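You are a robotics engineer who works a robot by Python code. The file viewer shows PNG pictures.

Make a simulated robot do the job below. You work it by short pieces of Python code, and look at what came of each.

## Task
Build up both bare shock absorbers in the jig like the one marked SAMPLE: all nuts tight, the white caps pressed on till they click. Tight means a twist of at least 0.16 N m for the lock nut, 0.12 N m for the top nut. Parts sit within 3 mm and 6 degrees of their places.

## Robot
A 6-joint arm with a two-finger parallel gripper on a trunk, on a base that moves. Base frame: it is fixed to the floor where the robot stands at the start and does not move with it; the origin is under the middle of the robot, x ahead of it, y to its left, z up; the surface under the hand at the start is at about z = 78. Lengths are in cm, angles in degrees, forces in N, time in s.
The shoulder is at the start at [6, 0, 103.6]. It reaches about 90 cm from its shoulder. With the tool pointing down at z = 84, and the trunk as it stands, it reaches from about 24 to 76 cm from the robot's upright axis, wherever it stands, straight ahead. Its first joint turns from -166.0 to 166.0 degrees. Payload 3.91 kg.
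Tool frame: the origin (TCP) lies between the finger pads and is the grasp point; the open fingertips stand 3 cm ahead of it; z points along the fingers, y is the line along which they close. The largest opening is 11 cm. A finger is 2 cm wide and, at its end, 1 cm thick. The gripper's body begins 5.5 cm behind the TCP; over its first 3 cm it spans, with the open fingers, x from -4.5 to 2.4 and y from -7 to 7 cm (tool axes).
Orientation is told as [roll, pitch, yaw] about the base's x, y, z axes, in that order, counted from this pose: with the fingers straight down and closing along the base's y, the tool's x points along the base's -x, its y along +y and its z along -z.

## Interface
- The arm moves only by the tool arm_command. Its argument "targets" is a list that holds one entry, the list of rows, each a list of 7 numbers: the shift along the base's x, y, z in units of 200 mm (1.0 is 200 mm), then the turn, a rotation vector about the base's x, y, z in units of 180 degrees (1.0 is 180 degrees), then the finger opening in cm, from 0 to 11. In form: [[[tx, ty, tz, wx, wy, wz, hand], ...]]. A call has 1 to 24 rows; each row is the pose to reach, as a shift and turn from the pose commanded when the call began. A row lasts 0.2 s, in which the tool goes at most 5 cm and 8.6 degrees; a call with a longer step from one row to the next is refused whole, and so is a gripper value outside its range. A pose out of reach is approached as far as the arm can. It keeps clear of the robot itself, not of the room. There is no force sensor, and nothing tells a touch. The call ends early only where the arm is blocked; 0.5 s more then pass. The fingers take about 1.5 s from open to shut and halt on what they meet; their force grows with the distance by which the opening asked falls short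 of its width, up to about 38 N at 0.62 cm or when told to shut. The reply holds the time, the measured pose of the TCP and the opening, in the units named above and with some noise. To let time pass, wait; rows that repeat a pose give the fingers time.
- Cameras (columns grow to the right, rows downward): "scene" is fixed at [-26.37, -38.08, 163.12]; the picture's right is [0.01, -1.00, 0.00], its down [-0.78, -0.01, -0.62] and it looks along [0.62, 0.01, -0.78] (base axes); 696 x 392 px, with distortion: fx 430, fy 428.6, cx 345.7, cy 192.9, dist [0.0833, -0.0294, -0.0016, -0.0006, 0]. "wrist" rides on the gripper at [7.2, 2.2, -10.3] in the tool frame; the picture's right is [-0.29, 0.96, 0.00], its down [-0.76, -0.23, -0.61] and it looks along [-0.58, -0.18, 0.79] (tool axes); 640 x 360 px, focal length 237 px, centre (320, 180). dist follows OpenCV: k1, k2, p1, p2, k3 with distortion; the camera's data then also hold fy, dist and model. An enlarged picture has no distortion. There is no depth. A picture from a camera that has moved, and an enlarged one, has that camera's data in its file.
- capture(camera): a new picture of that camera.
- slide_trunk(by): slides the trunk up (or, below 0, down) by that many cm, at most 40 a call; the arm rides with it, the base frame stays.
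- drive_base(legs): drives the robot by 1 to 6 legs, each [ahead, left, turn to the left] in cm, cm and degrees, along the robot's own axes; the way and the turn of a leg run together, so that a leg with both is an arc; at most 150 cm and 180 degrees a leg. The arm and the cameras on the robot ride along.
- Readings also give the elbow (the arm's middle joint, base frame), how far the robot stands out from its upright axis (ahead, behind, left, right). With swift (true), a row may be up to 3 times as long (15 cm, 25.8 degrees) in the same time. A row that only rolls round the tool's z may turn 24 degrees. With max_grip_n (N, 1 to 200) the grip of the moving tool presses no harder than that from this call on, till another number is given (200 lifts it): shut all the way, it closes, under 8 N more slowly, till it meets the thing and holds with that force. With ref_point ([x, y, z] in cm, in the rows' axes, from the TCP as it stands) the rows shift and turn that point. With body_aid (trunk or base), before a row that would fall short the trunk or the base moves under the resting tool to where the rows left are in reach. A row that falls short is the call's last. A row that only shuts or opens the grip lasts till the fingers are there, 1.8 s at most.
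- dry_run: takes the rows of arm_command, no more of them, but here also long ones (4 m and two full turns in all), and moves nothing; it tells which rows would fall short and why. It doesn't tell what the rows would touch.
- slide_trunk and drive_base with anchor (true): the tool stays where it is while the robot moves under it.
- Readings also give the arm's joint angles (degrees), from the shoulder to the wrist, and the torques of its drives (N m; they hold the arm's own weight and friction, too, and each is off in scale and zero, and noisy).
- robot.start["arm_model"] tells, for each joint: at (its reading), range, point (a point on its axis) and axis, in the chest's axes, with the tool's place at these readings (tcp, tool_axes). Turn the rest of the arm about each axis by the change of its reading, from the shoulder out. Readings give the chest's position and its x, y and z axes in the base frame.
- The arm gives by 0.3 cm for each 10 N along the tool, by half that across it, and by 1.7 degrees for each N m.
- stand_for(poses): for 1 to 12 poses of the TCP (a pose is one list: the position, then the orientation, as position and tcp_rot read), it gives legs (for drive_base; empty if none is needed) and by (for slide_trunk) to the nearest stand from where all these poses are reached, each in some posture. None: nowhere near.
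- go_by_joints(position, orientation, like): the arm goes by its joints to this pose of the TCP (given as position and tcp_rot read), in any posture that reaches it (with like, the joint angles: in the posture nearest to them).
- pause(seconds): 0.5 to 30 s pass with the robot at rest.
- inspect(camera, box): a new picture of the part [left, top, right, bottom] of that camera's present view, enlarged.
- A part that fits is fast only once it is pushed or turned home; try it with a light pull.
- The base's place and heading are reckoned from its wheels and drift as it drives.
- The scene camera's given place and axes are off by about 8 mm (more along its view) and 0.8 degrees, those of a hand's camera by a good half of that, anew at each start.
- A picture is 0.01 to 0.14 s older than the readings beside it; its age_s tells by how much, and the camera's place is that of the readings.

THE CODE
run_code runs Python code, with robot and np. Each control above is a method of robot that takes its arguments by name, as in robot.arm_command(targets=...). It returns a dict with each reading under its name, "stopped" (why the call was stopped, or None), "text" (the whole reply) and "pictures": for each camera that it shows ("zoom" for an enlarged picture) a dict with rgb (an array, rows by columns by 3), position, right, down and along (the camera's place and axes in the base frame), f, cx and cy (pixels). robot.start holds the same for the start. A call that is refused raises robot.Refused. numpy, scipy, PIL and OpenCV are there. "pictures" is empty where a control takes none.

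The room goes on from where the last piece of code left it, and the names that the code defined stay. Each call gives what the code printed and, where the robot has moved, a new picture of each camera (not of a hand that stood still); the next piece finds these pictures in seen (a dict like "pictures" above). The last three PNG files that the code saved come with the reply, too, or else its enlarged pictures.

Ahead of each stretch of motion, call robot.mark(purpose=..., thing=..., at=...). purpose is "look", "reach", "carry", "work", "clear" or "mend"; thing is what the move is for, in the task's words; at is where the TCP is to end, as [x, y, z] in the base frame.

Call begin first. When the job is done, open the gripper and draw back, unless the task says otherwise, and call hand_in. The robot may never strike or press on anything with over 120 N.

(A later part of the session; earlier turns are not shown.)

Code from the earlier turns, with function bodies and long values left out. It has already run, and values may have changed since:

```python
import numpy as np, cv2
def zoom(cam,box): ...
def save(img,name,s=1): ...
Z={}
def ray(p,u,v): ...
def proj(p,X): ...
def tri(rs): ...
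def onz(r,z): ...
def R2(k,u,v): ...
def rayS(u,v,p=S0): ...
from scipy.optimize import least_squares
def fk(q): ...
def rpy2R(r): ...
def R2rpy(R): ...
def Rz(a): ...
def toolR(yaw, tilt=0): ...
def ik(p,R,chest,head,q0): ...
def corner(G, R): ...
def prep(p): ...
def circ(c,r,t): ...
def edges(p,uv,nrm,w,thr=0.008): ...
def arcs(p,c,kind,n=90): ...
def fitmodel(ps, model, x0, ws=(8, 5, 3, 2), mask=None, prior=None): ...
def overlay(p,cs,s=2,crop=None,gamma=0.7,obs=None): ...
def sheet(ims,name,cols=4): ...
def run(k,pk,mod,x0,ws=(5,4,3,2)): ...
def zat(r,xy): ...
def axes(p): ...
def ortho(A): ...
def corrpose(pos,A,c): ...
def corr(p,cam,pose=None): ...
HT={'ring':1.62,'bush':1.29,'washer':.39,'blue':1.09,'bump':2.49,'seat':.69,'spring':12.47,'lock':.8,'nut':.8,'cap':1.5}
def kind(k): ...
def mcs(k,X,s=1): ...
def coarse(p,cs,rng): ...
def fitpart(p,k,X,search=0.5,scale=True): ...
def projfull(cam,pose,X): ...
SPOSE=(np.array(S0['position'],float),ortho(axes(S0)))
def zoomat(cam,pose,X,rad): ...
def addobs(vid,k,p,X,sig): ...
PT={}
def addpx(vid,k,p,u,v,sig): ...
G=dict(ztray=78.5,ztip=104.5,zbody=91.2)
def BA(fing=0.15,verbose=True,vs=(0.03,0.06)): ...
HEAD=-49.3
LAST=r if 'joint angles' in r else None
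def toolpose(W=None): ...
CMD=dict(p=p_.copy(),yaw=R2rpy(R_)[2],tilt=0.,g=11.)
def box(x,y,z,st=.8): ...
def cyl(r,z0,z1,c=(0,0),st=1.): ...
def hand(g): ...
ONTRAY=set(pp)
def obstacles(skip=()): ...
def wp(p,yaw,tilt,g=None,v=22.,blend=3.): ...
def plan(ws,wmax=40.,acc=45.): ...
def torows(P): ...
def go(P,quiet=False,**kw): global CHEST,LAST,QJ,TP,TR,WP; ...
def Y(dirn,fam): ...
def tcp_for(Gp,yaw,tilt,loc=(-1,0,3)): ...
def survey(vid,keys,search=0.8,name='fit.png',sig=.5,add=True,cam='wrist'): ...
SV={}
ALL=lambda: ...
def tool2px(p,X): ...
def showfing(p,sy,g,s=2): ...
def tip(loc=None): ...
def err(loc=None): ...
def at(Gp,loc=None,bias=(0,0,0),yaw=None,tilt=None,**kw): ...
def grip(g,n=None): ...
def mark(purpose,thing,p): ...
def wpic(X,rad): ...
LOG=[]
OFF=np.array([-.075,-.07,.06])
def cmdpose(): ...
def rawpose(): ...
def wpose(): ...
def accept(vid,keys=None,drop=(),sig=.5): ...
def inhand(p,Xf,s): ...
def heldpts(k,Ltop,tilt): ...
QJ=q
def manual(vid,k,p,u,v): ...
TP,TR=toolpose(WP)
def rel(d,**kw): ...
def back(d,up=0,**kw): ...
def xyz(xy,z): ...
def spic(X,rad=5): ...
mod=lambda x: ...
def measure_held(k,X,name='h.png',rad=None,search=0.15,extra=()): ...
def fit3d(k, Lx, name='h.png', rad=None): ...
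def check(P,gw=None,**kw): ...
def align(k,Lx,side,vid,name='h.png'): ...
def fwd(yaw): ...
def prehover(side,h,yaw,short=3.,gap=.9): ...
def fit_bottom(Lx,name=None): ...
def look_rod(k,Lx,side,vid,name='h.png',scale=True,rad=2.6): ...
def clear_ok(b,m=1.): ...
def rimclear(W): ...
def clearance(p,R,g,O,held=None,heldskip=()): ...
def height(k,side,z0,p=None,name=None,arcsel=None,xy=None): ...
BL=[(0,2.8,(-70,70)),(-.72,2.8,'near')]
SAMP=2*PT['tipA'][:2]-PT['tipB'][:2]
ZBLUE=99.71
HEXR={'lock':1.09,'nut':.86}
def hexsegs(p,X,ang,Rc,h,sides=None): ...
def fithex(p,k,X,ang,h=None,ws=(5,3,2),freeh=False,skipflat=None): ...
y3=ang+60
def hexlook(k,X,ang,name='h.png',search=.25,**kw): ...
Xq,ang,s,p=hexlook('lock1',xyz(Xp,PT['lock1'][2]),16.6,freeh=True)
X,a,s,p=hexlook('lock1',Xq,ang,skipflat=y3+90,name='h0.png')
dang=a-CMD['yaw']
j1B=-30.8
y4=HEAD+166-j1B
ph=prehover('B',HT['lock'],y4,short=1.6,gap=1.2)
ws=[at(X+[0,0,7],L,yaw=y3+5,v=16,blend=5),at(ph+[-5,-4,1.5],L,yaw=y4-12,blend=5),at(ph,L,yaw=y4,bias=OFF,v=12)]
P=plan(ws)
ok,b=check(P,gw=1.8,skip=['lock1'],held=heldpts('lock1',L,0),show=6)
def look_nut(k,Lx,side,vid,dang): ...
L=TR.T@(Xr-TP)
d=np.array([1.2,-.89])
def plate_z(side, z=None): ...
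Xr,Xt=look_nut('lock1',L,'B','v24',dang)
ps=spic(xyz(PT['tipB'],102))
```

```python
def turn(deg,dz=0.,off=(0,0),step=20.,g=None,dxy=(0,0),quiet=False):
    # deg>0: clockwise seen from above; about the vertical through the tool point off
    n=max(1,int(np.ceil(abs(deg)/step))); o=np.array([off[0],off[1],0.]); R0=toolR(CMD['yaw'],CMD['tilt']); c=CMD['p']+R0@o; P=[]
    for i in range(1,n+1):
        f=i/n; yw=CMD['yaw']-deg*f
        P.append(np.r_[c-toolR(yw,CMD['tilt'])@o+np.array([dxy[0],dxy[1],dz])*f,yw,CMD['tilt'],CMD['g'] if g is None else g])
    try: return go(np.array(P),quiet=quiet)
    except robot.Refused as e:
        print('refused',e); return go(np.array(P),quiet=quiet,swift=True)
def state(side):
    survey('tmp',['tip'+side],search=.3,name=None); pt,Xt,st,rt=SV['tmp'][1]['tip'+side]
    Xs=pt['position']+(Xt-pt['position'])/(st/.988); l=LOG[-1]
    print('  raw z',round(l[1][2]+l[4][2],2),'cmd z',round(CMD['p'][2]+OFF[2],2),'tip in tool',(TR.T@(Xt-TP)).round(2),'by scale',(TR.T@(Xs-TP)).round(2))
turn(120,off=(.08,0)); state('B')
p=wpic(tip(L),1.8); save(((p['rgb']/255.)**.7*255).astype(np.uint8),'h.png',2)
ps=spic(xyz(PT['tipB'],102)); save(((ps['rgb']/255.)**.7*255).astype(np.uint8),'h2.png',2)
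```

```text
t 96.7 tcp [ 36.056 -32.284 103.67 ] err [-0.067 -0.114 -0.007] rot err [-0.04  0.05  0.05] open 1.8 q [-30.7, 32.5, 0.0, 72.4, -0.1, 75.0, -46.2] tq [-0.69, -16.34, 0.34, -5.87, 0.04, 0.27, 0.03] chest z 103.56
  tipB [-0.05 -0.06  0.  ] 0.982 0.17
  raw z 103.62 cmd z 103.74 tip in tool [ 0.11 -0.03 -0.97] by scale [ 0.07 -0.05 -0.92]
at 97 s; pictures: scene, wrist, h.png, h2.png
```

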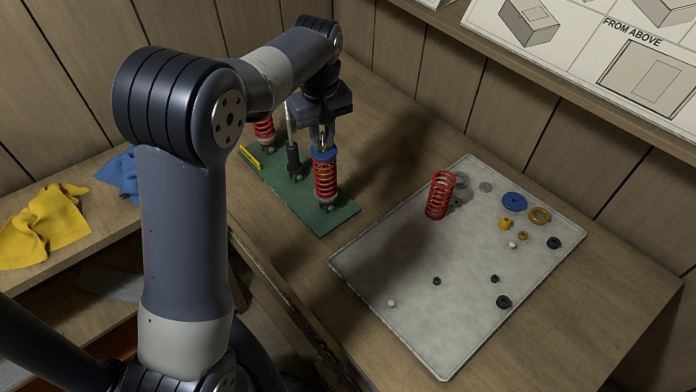

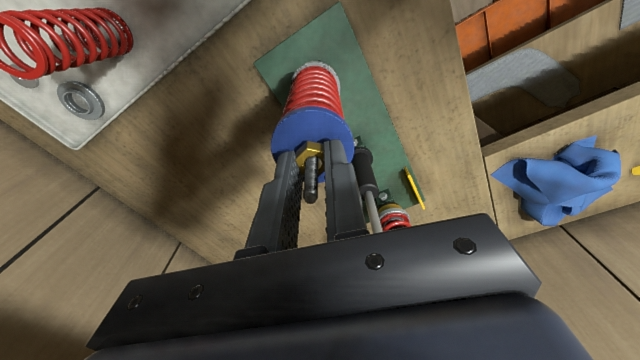

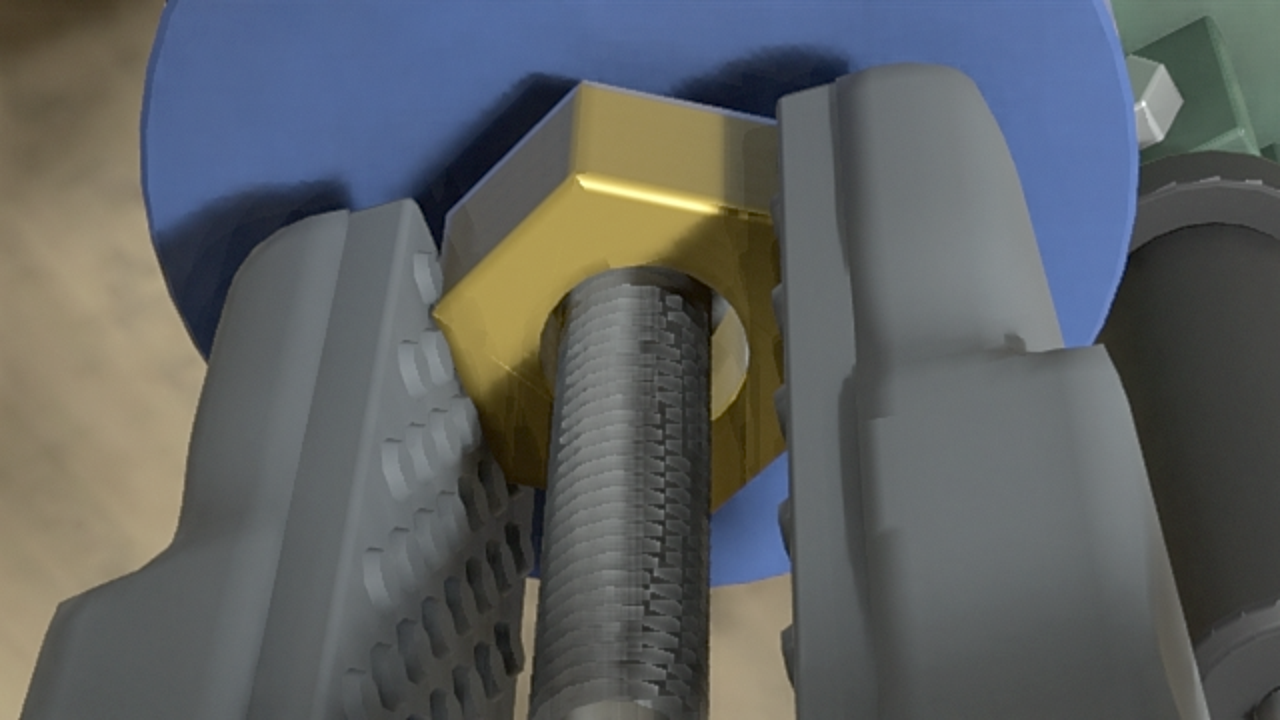

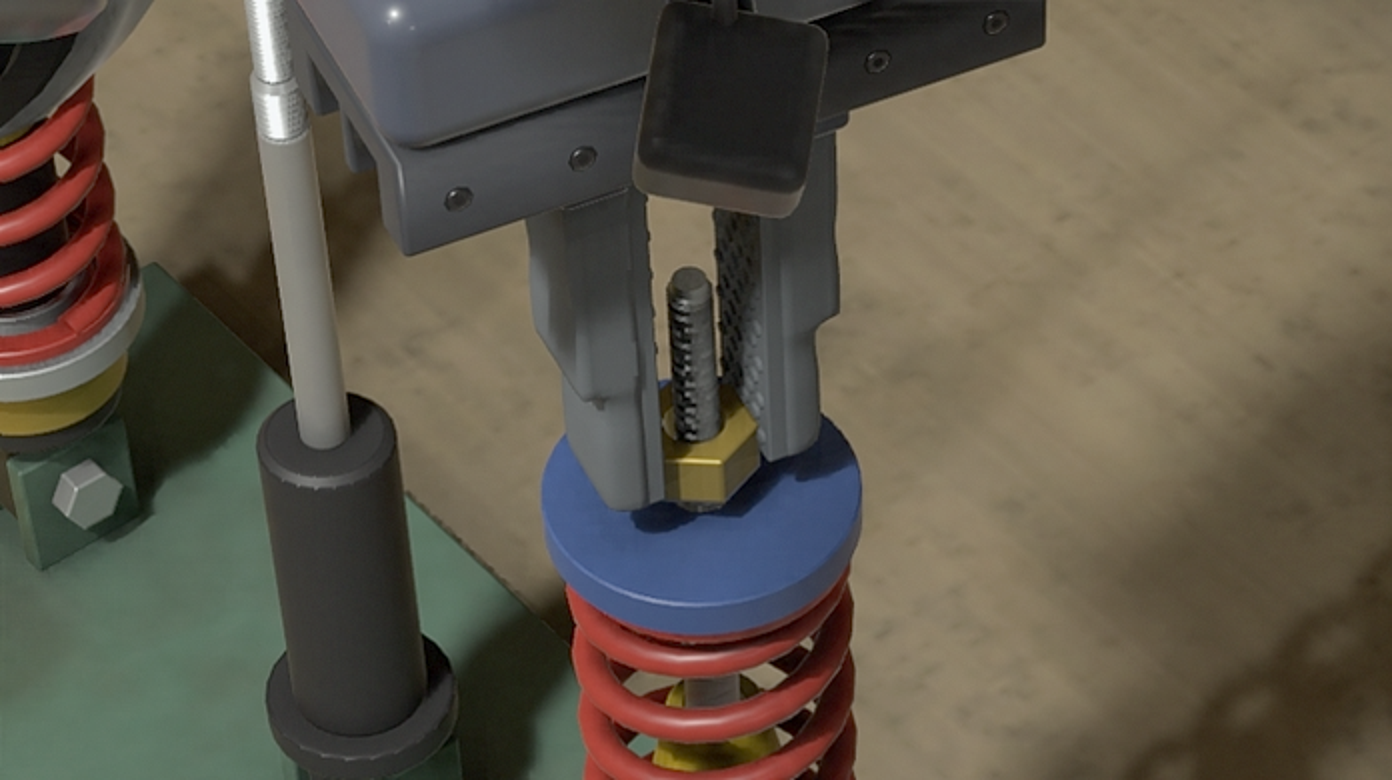

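```python
go(plan([rel([0,0,-.35],v=1.5)])); state('B')
```

```text
t 97.4 tcp [ 36.099 -32.305 103.438] err [-0.024 -0.136  0.112] rot err [-0.12 -0.07  0.07] open 1.8 q [-30.8, 32.5, 0.0, 72.8, -0.2, 74.5, -46.1] tq [-1.41, -13.35, 0.31, -4.33, 0.45, 0.89, -0.01] chest z 103.57
  tipB [-0.082 -0.065  0.   ] 0.971 0.23
  raw z 103.48 cmd z 103.39 tip in tool [ 0.17  0.01 -1.21] by scale [ 0.03 -0.04 -1.05]
at 97 s; pictures: scene, wrist, 332_zoom.png
```

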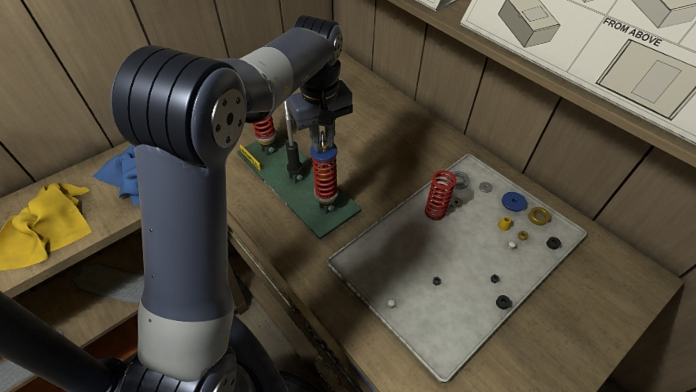

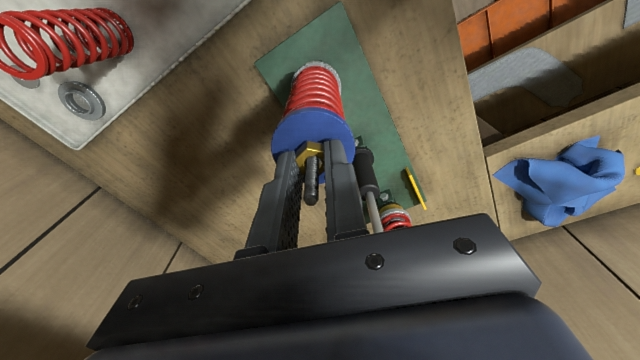

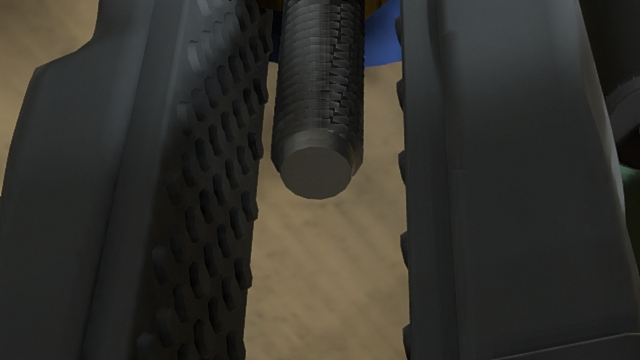

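```python
def tipdepth(side,xy):
    # tool z of the rod's tip, taking the rod to pass through tool point xy
    survey('tmp',['tip'+side],search=.3,name=None); pt,Xt,st,rt=SV['tmp'][1]['tip'+side]
    o=TR.T@(pt['position']-TP); d=TR.T@(Xt-pt['position']); t=((np.array(xy)-o[:2])@d[:2])/(d[:2]@d[:2]); X=o+t*d
    print('  tip in tool',X.round(3),'-> TCP z',round(G['ztip']+X[2],3),'cmd z',round(CMD['p'][2]+OFF[2],2)); return X[2]
tipdepth('B',(.1,0))
turn(105,off=(.08,0),dz=-.05); tipdepth('B',(.1,0))
turn(105,off=(.08,0),dz=-.05); tipdepth('B',(.1,0))
ps=spic(xyz(PT['tipB'],102)); save(((ps['rgb']/255.)**.7*255).astype(np.uint8),'h2.png',2)
```

```text
tipB [-0.082 -0.065  0.   ] 0.971 0.23
  tip in tool [ 0.104 -0.01  -1.13 ] -> TCP z 103.513 cmd z 103.39
t 99.2 tcp [ 35.985 -32.332 103.482] err [-0.085 -0.047  0.206] rot err [-0.05 -0.06  0.03] open 1.8 q [-30.6, 32.5, 0.0, 72.8, -0.1, 74.4, 58.7] tq [-0.28, -14.3, 0.42, -3.99, 0.01, 0.59, 0.03] chest z 103.56
  tipB [-0.044  0.049  0.   ] 0.986 0.24
  tip in tool [ 0.093  0.02  -1.183] -> TCP z 103.46 cmd z 103.34
t 100.7 tcp [ 35.888 -32.292 103.389] err [-0.085 -0.089  0.162] rot err [-0.15 -0.11  0.13] open 1.8 q [-30.7, 32.3, 0.0, 73.2, -0.2, 74.1, 163.7] tq [-1.58, -13.76, 0.47, -4.01, 0.41, 0.83, 0.04] chest z 103.56
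  tipB [ 0.007 -0.031  0.   ] 0.993 0.18
  tip in tool [ 0.092  0.021 -1.19 ] -> TCP z 103.453 cmd z 103.29
at 101 s; pictures: scene, wrist, h2.png
```

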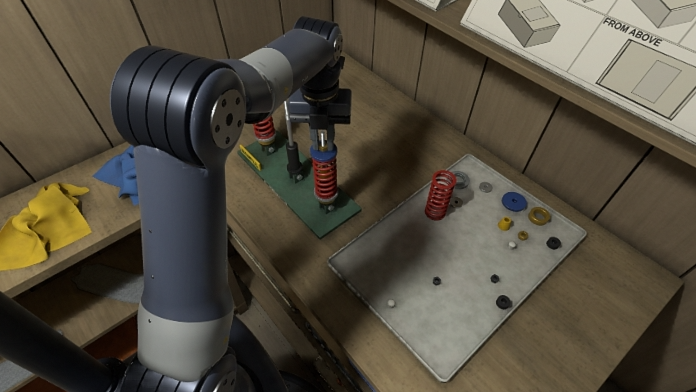

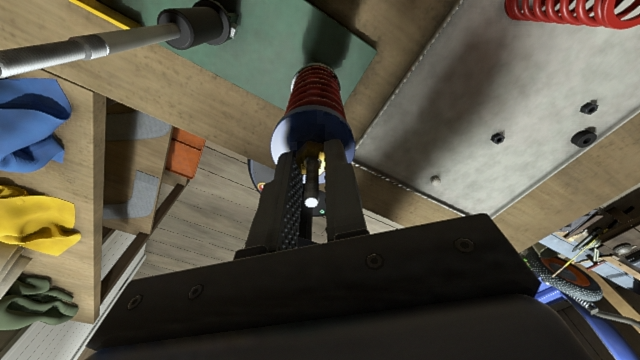

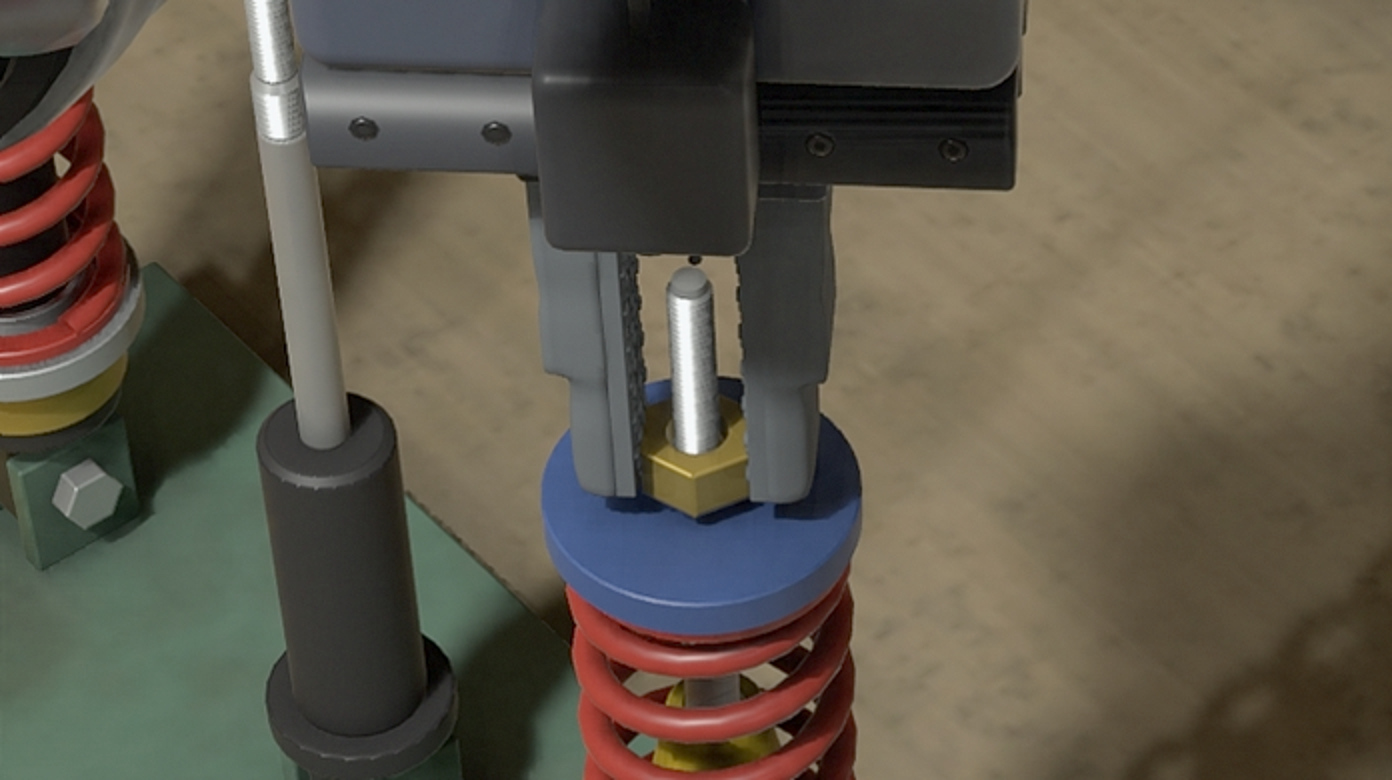

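```python
def nutstate(k,side,ang,z0,name=None):
    # nut on the rod, fingers open: rod in tool axes from the plate rim + nut height from the scene camera
    X=xyz(PT['tip'+side],z0); Xq,a,s,p=hexlook(k,X,ang,name=name,search=.2); return Xq,a,s
def scenehex(k,side,ang,z0,name=None,xy=None,p=None):
    xy=PT['tip'+side][:2] if xy is None else xy
    p=p or spic(xyz(xy,z0),2); kd=kind(k); Rc=HEXR[kd]; t=np.linspace(.15,.85,8); lat=p['right'][:2]
    def pts(x):
        c=xy+x[1]*lat; a=np.radians(x[2]+60*np.arange(7)); V=np.stack([c[0]+Rc*np.cos(a),c[1]+Rc*np.sin(a),np.full(7,x[0]-.02)],1); P=[];T=[]
        for i in range(6):
            m=np.radians(ang+60*i+30); f=np.array([np.cos(m),np.sin(m)])@(p['position'][:2]-xy)/np.linalg.norm(p['position'][:2]-xy)
            if f>.45:
                for dz in (0,-HT[kd]+.04): P.append(V[i]+(V[i+1]-V[i])*t[:,None]+[0,0,dz]); T.append(np.tile(V[i+1]-V[i],(len(t),1)))
        return np.concatenate(P),np.concatenate(T)
    x=np.array([z0,0.03,ang])
    for w in (4,3,2):
        Pn,T=pts(x); uv=proj(p,Pn); tg=proj(p,Pn+T*.01)-uv; n=np.stack([tg[:,1],-tg[:,0]],1); n/=np.linalg.norm(n,axis=1)[:,None]
        e,ok,_=edges(p,uv,n,w,thr=.004); s=least_squares(lambda x:np.r_[((proj(p,pts(x)[0])-e)*n).sum(1)[ok],(x[2]-ang)/1.,(x[1]-.03)/.03],x,loss='cauchy',f_scale=.6); x=s.x
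    if name:
        im=cv2.resize(((p['rgb']/255.)**.6*255).astype(np.uint8),None,fx=4,fy=4,interpolation=cv2.INTER_CUBIC)
        for q in proj(p,pts(x)[0])*4-.5: cv2.circle(im,(int(q[0]*16),int(q[1]*16)),20,(0,255,0),-1,cv2.LINE_AA,4)
        u,v=(proj(p,xyz(xy,z0))*4).astype(int); save(im[max(0,v-350):v+350,max(0,u-400):u+400],name)
    print('  scene: nut top z',x.round(3)); return x[0]
nang=CMD['yaw']+dang
grip(3.0); print(plate_z('B'),TR.T@(plate_z('B')-TP)); scenehex('lock1','B',nang,101.2,'h0.png'); state('B')
turn(-300,dz=.2,off=(.08,0),step=23.5); print(plate_z('B'),TR.T@(plate_z('B')-TP)); state('B')
Xq,a,s=nutstate('lock1','B',nang,101.2,'h.png')
```

```text
t 101.6 tcp [ 35.855 -32.314 103.267] err [-0.118 -0.111  0.041] rot err [ 0.01  0.05 -0.16] open 3.0 q [-30.7, 32.4, 0.0, 73.4, 0.1, 74.1, 164.1] tq [-0.8, -15.11, 0.43, -6.52, -0.02, 0.07, 0.0] chest z 103.56
[ 36.013 -32.452  99.612] [0.166 0.13  3.659]
  scene: nut top z [ 101.092    0.028 -242.667]
  tipB [-0.006 -0.139  0.   ] 0.998 0.2
  raw z 103.25 cmd z 103.29 tip in tool [ 0.17  0.12 -1.38] by scale [ 0.24  0.15 -1.46]
t 104.7 tcp [ 35.947 -32.147 103.455] err [-0.069 -0.011  0.029] rot err [-0.12  0.18  0.03] open 3.0 q [-31.0, 32.5, 0.0, 73.0, -0.3, 74.7, -135.8] tq [-0.18, -16.03, 0.43, -6.15, -0.06, -0.04, 0.02] chest z 103.56
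[ 36.113 -32.339  99.533] [ 0.241 -0.076  3.934]
  tipB [-0.009 -0.07   0.   ] 0.993 0.21
  raw z 103.43 cmd z 103.49 tip in tool [ 0.23  0.05 -1.19] by scale [ 0.27  0.06 -1.23]
lock1 hex [  36.032  -32.443 -242.046    1.004    0.971] res 0.44
  in tool [0.301 0.054 2.256]
at 105 s; pictures: scene, wrist, h0.png, h.png
```

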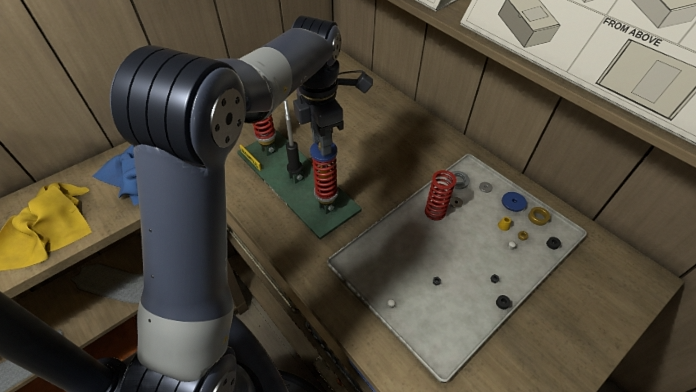

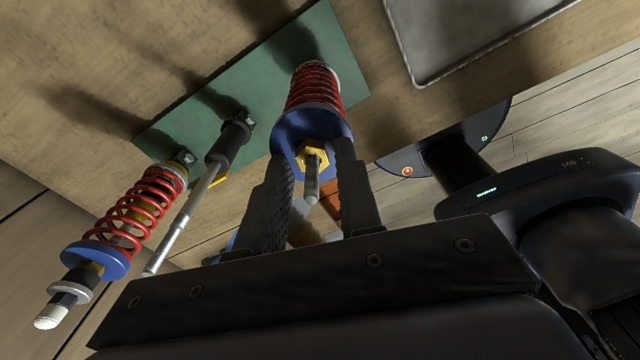

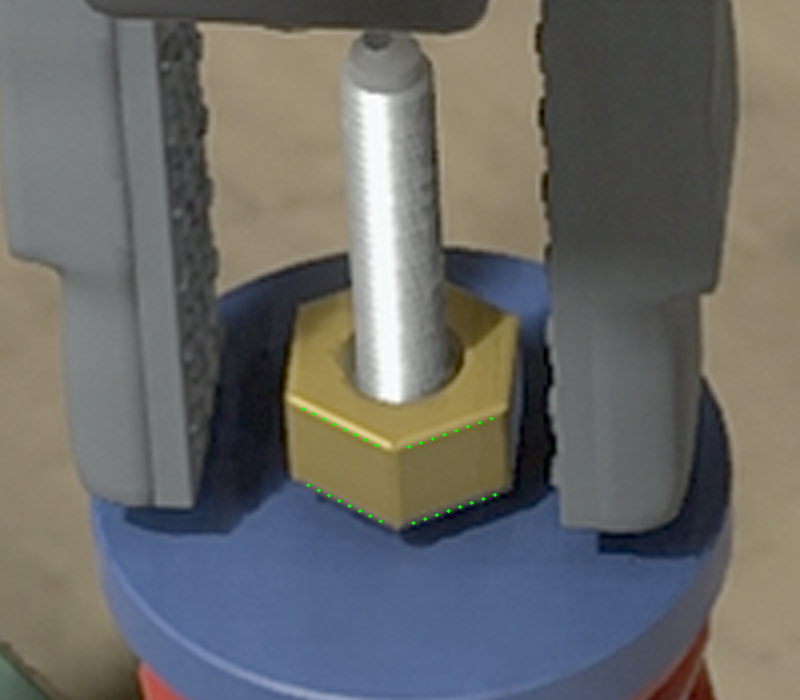

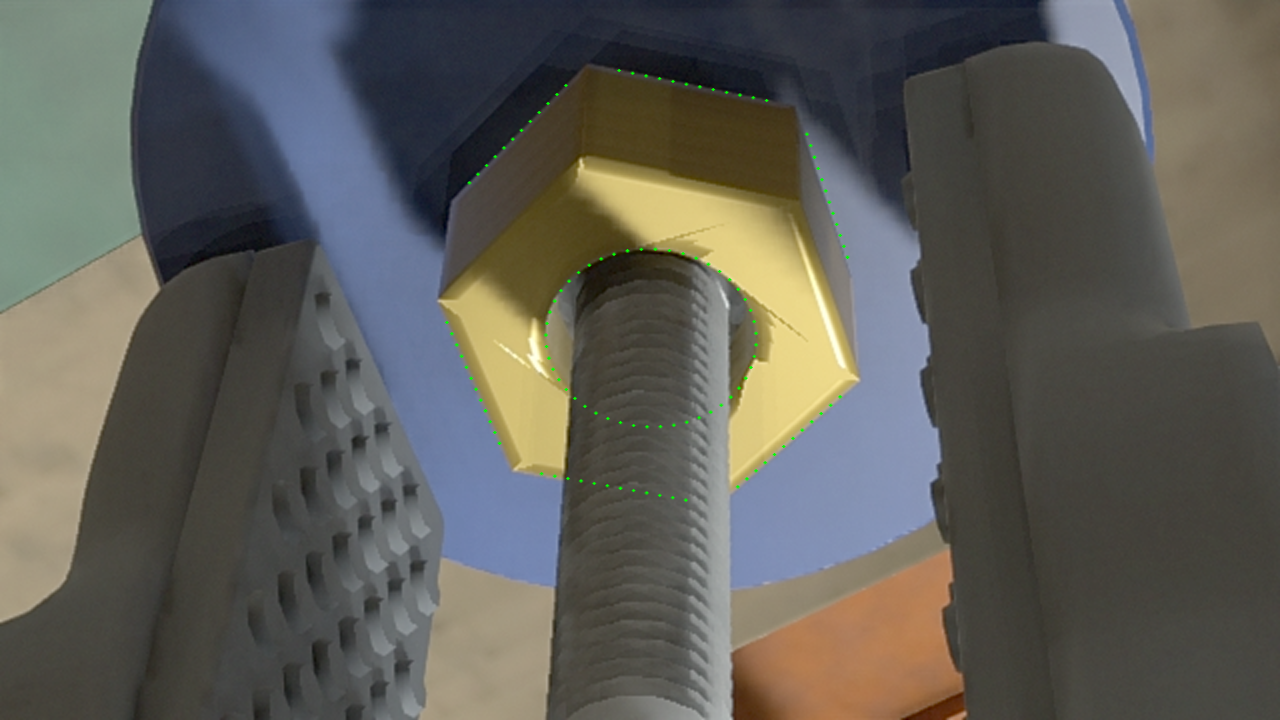

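```python
def cur(): return np.r_[CMD['p'],CMD['yaw'],CMD['tilt'],CMD['g']]
def rollrows(x,deg,dz=0.,step=23.5,d=(0,0)):
    n=max(1,int(np.ceil(abs(deg)/step))); return [x+np.array([d[0],d[1],dz,-deg,0,0])*i/n for i in range(1,n+1)]
def withg(x,g): x=x.copy(); x[5]=g; return x
sh=toolR(CMD['yaw'])@np.array([.22,.04,0])+[0,0,-.05]
x=cur(); x[:3]+=sh; rows=[withg(x,2.5),withg(x,0)]; rows+=rollrows(rows[-1],304,dz=-.15)
go(np.array(rows)); tipdepth('B',(0,0))
nang=CMD['yaw']+dang
scenehex('lock1','B',nang,100.95,'h0.png')
```

```text
t 108.4 tcp [ 36.027 -32.33  103.32 ] err [-0.055  0.019  0.094] rot err [ 0.08  0.   -0.08] open 1.83 q [-30.6, 32.6, 0.0, 73.0, 0.1, 74.4, 167.8] tq [-0.21, -14.79, 0.45, -4.51, -0.14, 0.63, 0.04] chest z 103.56
  tipB [ 0.081 -0.043  0.   ] 0.997 0.23
  tip in tool [ 0.007 -0.019 -1.24 ] -> TCP z 103.403 cmd z 103.29
  scene: nut top z [ 100.993    0.027 -246.539]
at 108 s; pictures: scene, wrist, h0.png
```

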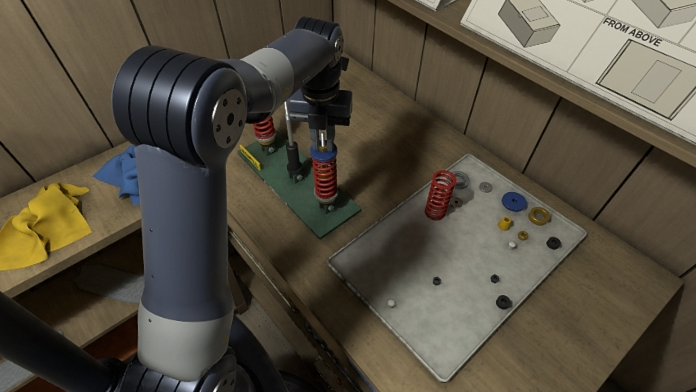

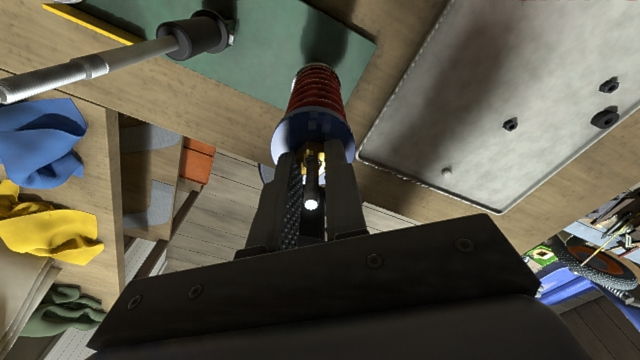

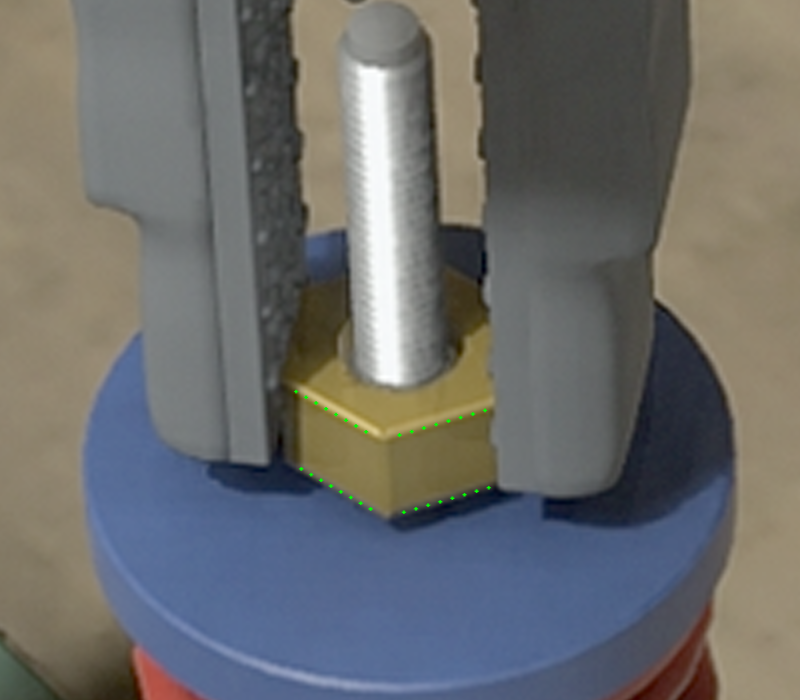

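```python
def restroke(deg=300,dz=-.11,gopen=3.0,back=300,dz0=0.,d=(0,0)):
    x=withg(cur(),gopen); rows=[x]+rollrows(x,-back,dz=dz0,d=d); go(np.array(rows),quiet=True)
    x=withg(cur(),0); rows=[x]+rollrows(x,deg,dz=dz); return go(np.array(rows))
zn=100.99
for i in range(2):
    r=restroke(); zn=scenehex('lock1','B',CMD['yaw']+dang,zn-.11,'h0.png'); tipdepth('B',(0,0))
    if abs(r['joint torques'][6])>.12 or r['opening']>1.9: break
ps=corr(Z['s1'],'scene',SPOSE); save(overlay(ps,[((*SAMP,100.68),1.1,'near'),((*SAMP,99.71),1.1,'near')],2),'h2.png')
```

```text
t 115.6 tcp [ 36.072 -32.357 103.18 ] err [-0.01  -0.008  0.064] rot err [ 0.07 -0.01 -0.05] open 1.83 q [-30.5, 32.7, 0.0, 73.0, 0.1, 74.1, 167.8] tq [1.19, -14.59, 0.41, -5.4, -0.48, 0.39, 0.03] chest z 103.56
  scene: nut top z [ 100.881    0.02  -246.524]
  tipB [ 0.046 -0.053  0.   ] 1.0 0.24
  tip in tool [ 0.    -0.001 -1.464] -> TCP z 103.179 cmd z 103.18
t 122.6 tcp [ 35.994 -32.419 103.015] err [-0.088 -0.07   0.008] rot err [ 0.09  0.06 -0.1 ] open 1.82 q [-30.5, 32.9, 0.0, 73.2, 0.1, 74.0, 167.9] tq [0.41, -16.38, 0.42, -7.18, -0.36, -0.31, 0.05] chest z 103.56
  scene: nut top z [ 100.788    0.021 -246.833]
  tipB [-0.01  -0.101  0.   ] 1.0 0.24
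  tip in tool [ 0.008 -0.021 -1.619] -> TCP z 103.024 cmd z 103.07
at 123 s; pictures: scene, wrist, h0.png, h2.png
```

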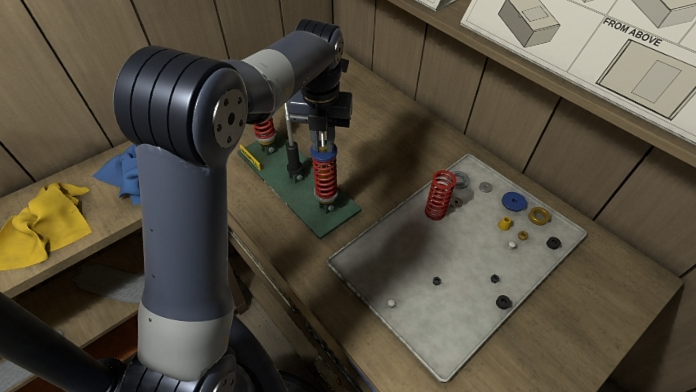

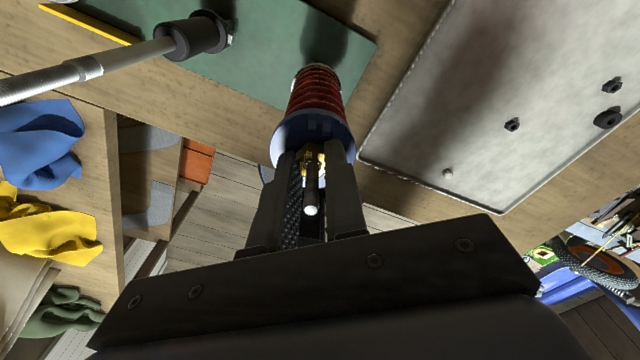

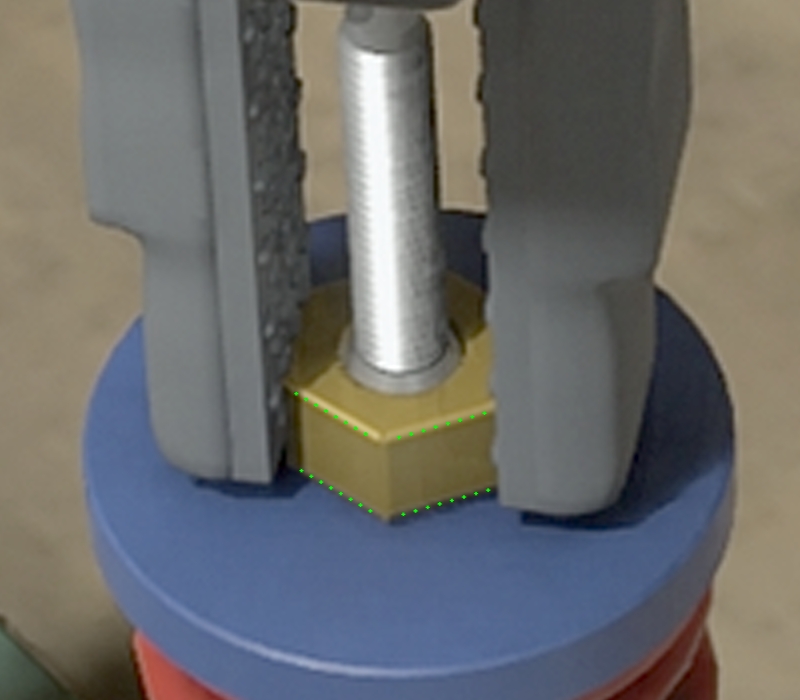

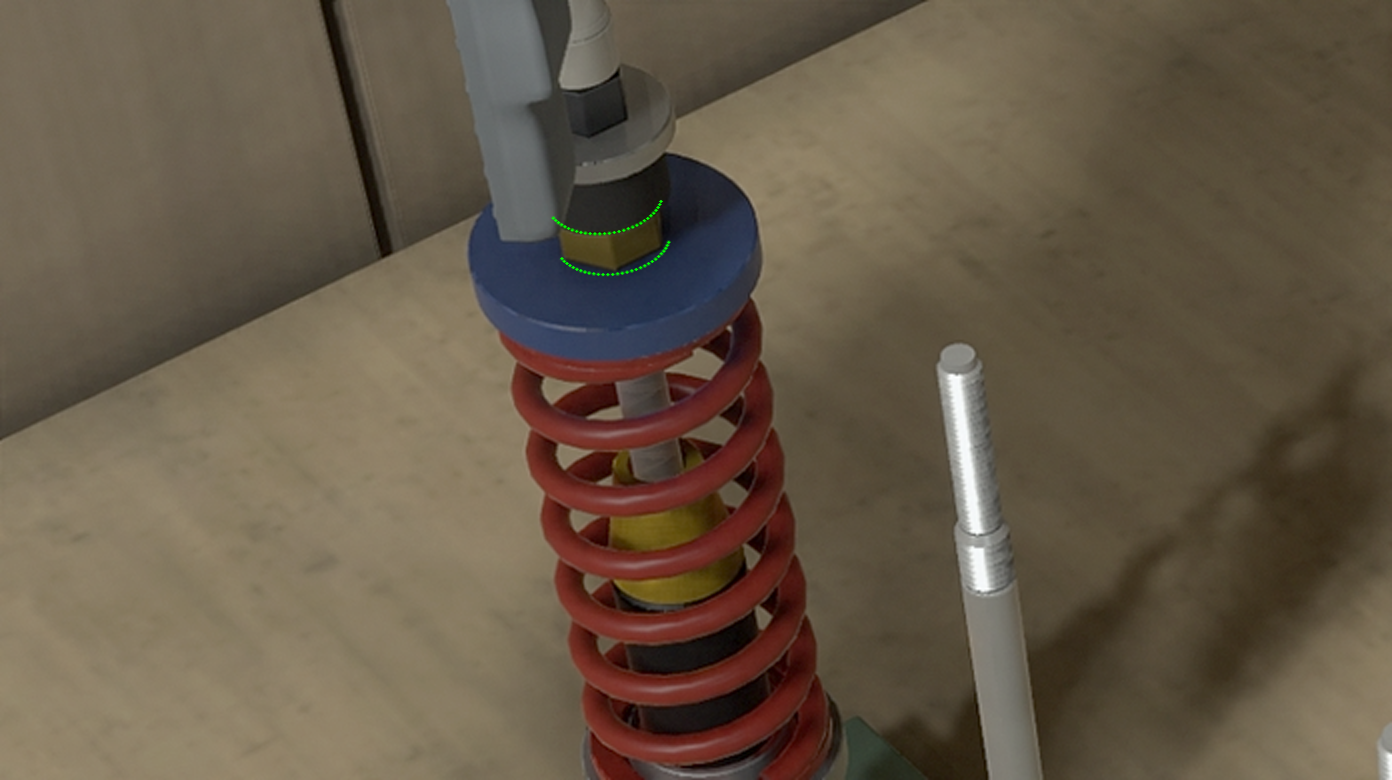

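```python
def botedge(p,xy,ang,z0,Rc,name=None):
    t=np.linspace(.15,.85,10); lat=p['right'][:2]
    def pts(x):
        c=xy+x[1]*lat; a=np.radians(x[2]+60*np.arange(7)); V=np.stack([c[0]+Rc*np.cos(a),c[1]+Rc*np.sin(a),np.full(7,x[0])],1); P=[];T=[]
        for i in range(6):
            m=np.radians(ang+60*i+30); f=np.array([np.cos(m),np.sin(m)])@(p['position'][:2]-xy)/np.linalg.norm(p['position'][:2]-xy)
            if f>.45: P.append(V[i]+(V[i+1]-V[i])*t[:,None]); T.append(np.tile(V[i+1]-V[i],(len(t),1)))
        return np.concatenate(P),np.concatenate(T)
    x=np.array([z0,0.02,ang])
    for w in (4,3,2):
        Pn,T=pts(x); uv=proj(p,Pn); tg=proj(p,Pn+T*.01)-uv; n=np.stack([tg[:,1],-tg[:,0]],1); n/=np.linalg.norm(n,axis=1)[:,None]
        e,ok,_=edges(p,uv,n,w,thr=.003); x=least_squares(lambda x:np.r_[((proj(p,pts(x)[0])-e)*n).sum(1)[ok],(x[2]-ang)/10.,(x[1]-.02)/.03],x,loss='cauchy',f_scale=.6).x
    im=cv2.resize(((p['rgb']/255.)**.55*255).astype(np.uint8),None,fx=6,fy=6,interpolation=cv2.INTER_CUBIC)
    for q in proj(p,pts(x)[0])*6-.5: cv2.circle(im,(int(q[0]*16),int(q[1]*16)),20,(0,255,0),-1,cv2.LINE_AA,4)
    u,v=(proj(p,xyz(xy,z0))*6).astype(int)
    if name: save(im[max(0,v-450):v+300,max(0,u-500):u+500],name)
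    return x
pS=corr(Z['s1'],'scene',SPOSE)
print('sample',botedge(pS,SAMP,23,99.85,1.097,'h0.png'),height('blue','S',99.7,p=pS,arcsel=BL,xy=SAMP))
pB_=spic(xyz(PT['tipB'],100.5),2); print('B',botedge(pB_,PT['tipB'][:2],CMD['yaw']+dang,99.85,1.097,'h2.png'),height('blue','B',99.7,p=pB_,arcsel=BL))
```

```text
blue S z [99.71  0.01] 0.33
sample [99.81  -0.036 11.408] 99.71112689398382
blue B z [99.73  0.03] 0.18
B [  99.856    0.012 -246.643] 99.72827582536358
at 123 s; pictures: h0.png, h2.png
```

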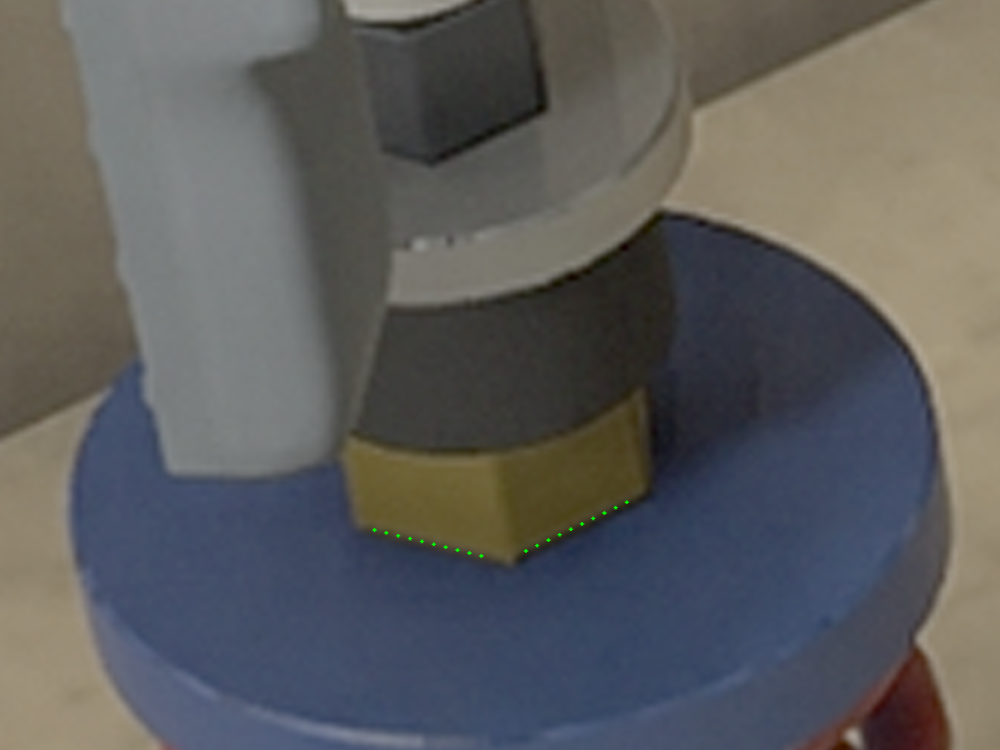

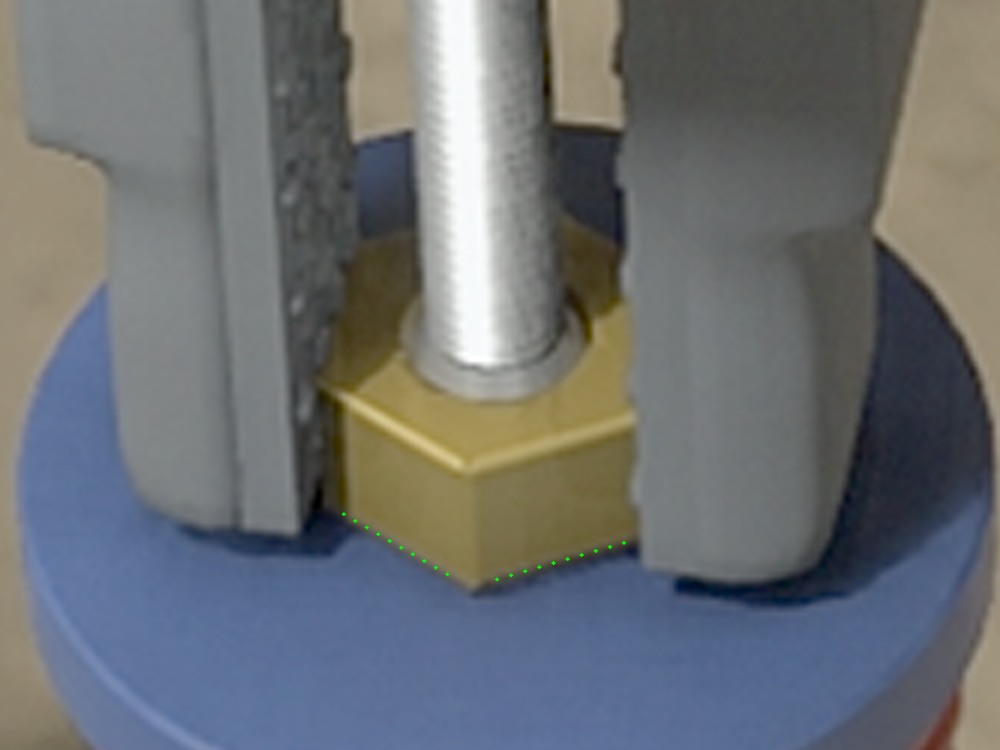

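```python
x=withg(cur(),3.0); go(np.array([x]+rollrows(x,-300)),quiet=True); print('free torque',LAST['joint torques'][6])
def feel(k,target,step=23.,maxq=170.,first=True,fine=8.,w0=None):
    rec=[]
    while QJ[6]+5<maxq:
        st=min(step,maxq-QJ[6]); x=withg(cur(),0); rows=([x] if first else [])+rollrows(x,st,dz=-.125*st/360); first=False
        r=go(np.array(rows),quiet=True); tq=r['joint torques'][6]; lag=-(CMD['yaw']-HEAD)-QJ[0]-QJ[6]
        print('  j7',QJ[6],'torque',tq,'open',r['opening'],'lag',round(lag,1)); rec.append(tq)
        if abs(tq)>=target: return True
        if abs(tq)>.13: step=fine
        if w0 and r['opening']>w0+.15: return True
    return False
done=feel('lock1',.27,w0=1.82)
Xq,a,s,p=hexlook('lock1',xyz(PT['tipB'],100.75),CMD['yaw']+dang,skipflat=CMD['yaw']+90,search=.15); print('nut vs hand',a-CMD['yaw']-dang)
scenehex('lock1','B',a,100.75,'h0.png')
```

```text
free torque -0.05
  j7 -109.1 torque 0.02 open 1.8 lag -0.1
  j7 -86.3 torque 0.02 open 1.8 lag 0.0
  j7 -63.6 torque -0.04 open 1.8 lag 0.3
  j7 -40.4 torque 0.06 open 1.8 lag 0.2
  j7 -17.0 torque -0.02 open 1.8 lag -0.2
  j7 6.1 torque -0.02 open 1.8 lag -0.4
  j7 28.6 torque 0.01 open 1.8 lag 0.2
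  j7 52.0 torque 0.01 open 1.8 lag -0.3
  j7 74.9 torque 0.03 open 1.8 lag -0.2
  j7 97.6 torque 0.04 open 1.8 lag 0.1
  j7 120.6 torque 0.03 open 1.8 lag 0.1
  j7 143.6 torque 0.04 open 1.8 lag 0.1
  j7 166.7 torque 0.06 open 1.8 lag 0.0
lock1 hex [  36.029  -32.418 -245.742    1.008    0.97 ] res 0.32
  in tool [0.015 0.015 2.209]
nut vs hand 0.05585277271276823
  scene: nut top z [ 100.671    0.036 -245.726]
at 135 s; pictures: scene, wrist, h.png, h0.png
```

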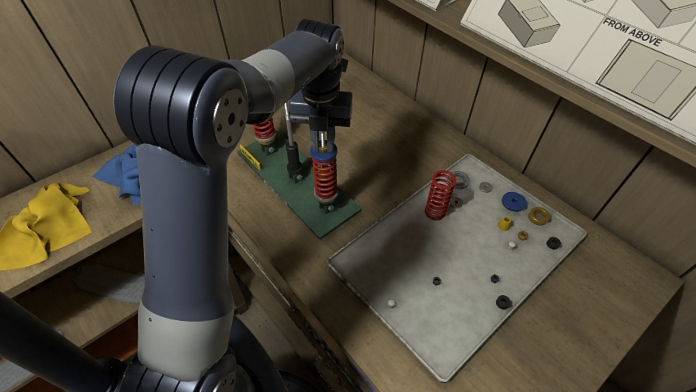

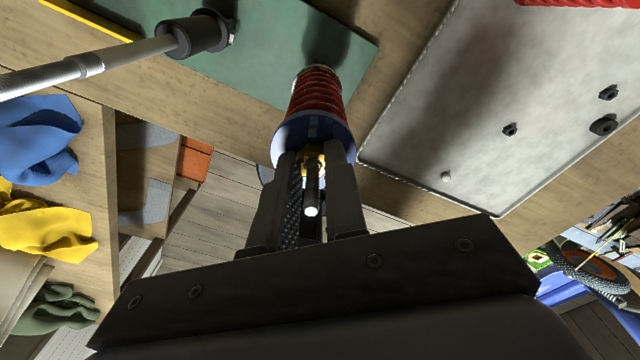

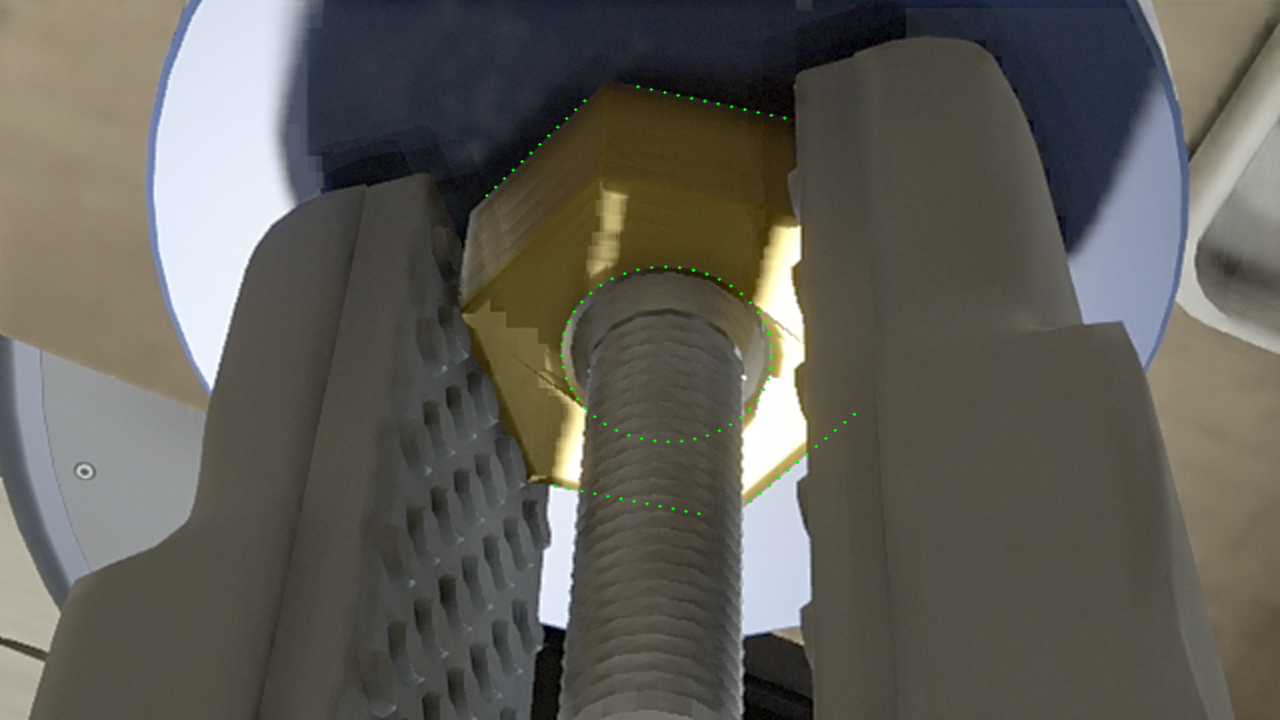

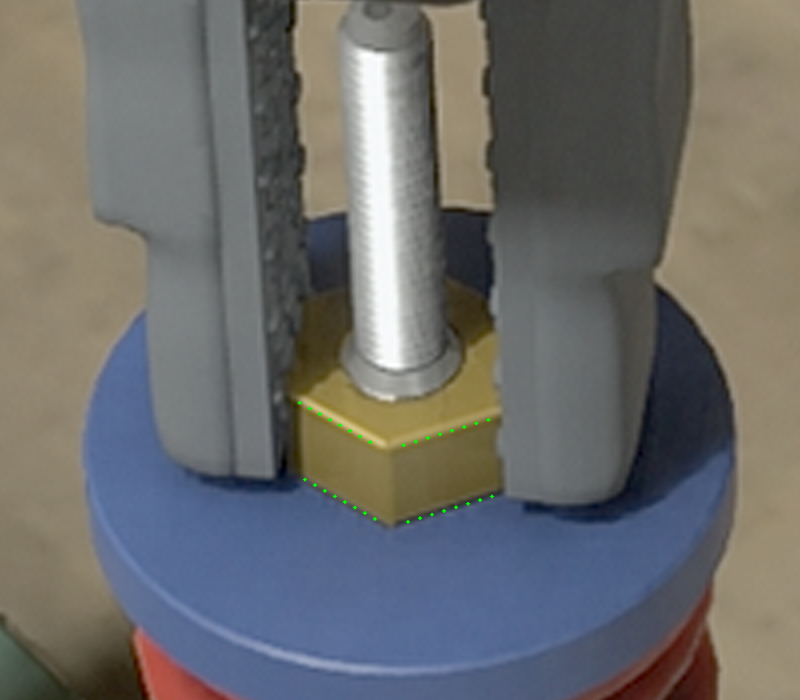

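```python
pB_=spic(xyz(PT['tipB'],100.5),2); print('B',botedge(pB_,PT['tipB'][:2],CMD['yaw']+dang,99.75,1.097),height('blue','B',99.7,p=pB_,arcsel=BL))
x=withg(cur(),3.0); go(np.array([x]+rollrows(x,-300,dz=.05)),quiet=True); print('free torque',LAST['joint torques'][6])
done=feel('lock1',.27,w0=1.82)
Xq,a,s,p=hexlook('lock1',xyz(PT['tipB'],100.65),CMD['yaw']+dang,skipflat=CMD['yaw']+90,search=.15); print('nut vs hand',a-CMD['yaw']-dang)
scenehex('lock1','B',a,100.62,'h0.png'); print(LAST['joint torques'])
```

```text
blue B z [99.73  0.04] 0.16
B [  99.715    0.055 -244.791] 99.73023518616297
free torque -0.06
  j7 -110.6 torque 0.16 open 1.8 lag 0.3
  j7 -102.8 torque 0.21 open 1.8 lag 0.5
  j7 -94.5 torque 0.29 open 1.8 lag 0.3
lock1 hex [ 36.026 -32.385  16.54    1.022   0.97 ] res 0.32
  in tool [-0.052 -0.014  2.29 ]
nut vs hand 1.3371140111861521
  scene: nut top z [100.684   0.057  16.636]
[0.41, -16.44, 0.35, -5.73, -0.13, 0.44, 0.29]
at 141 s; pictures: scene, wrist, h.png, h0.png
```

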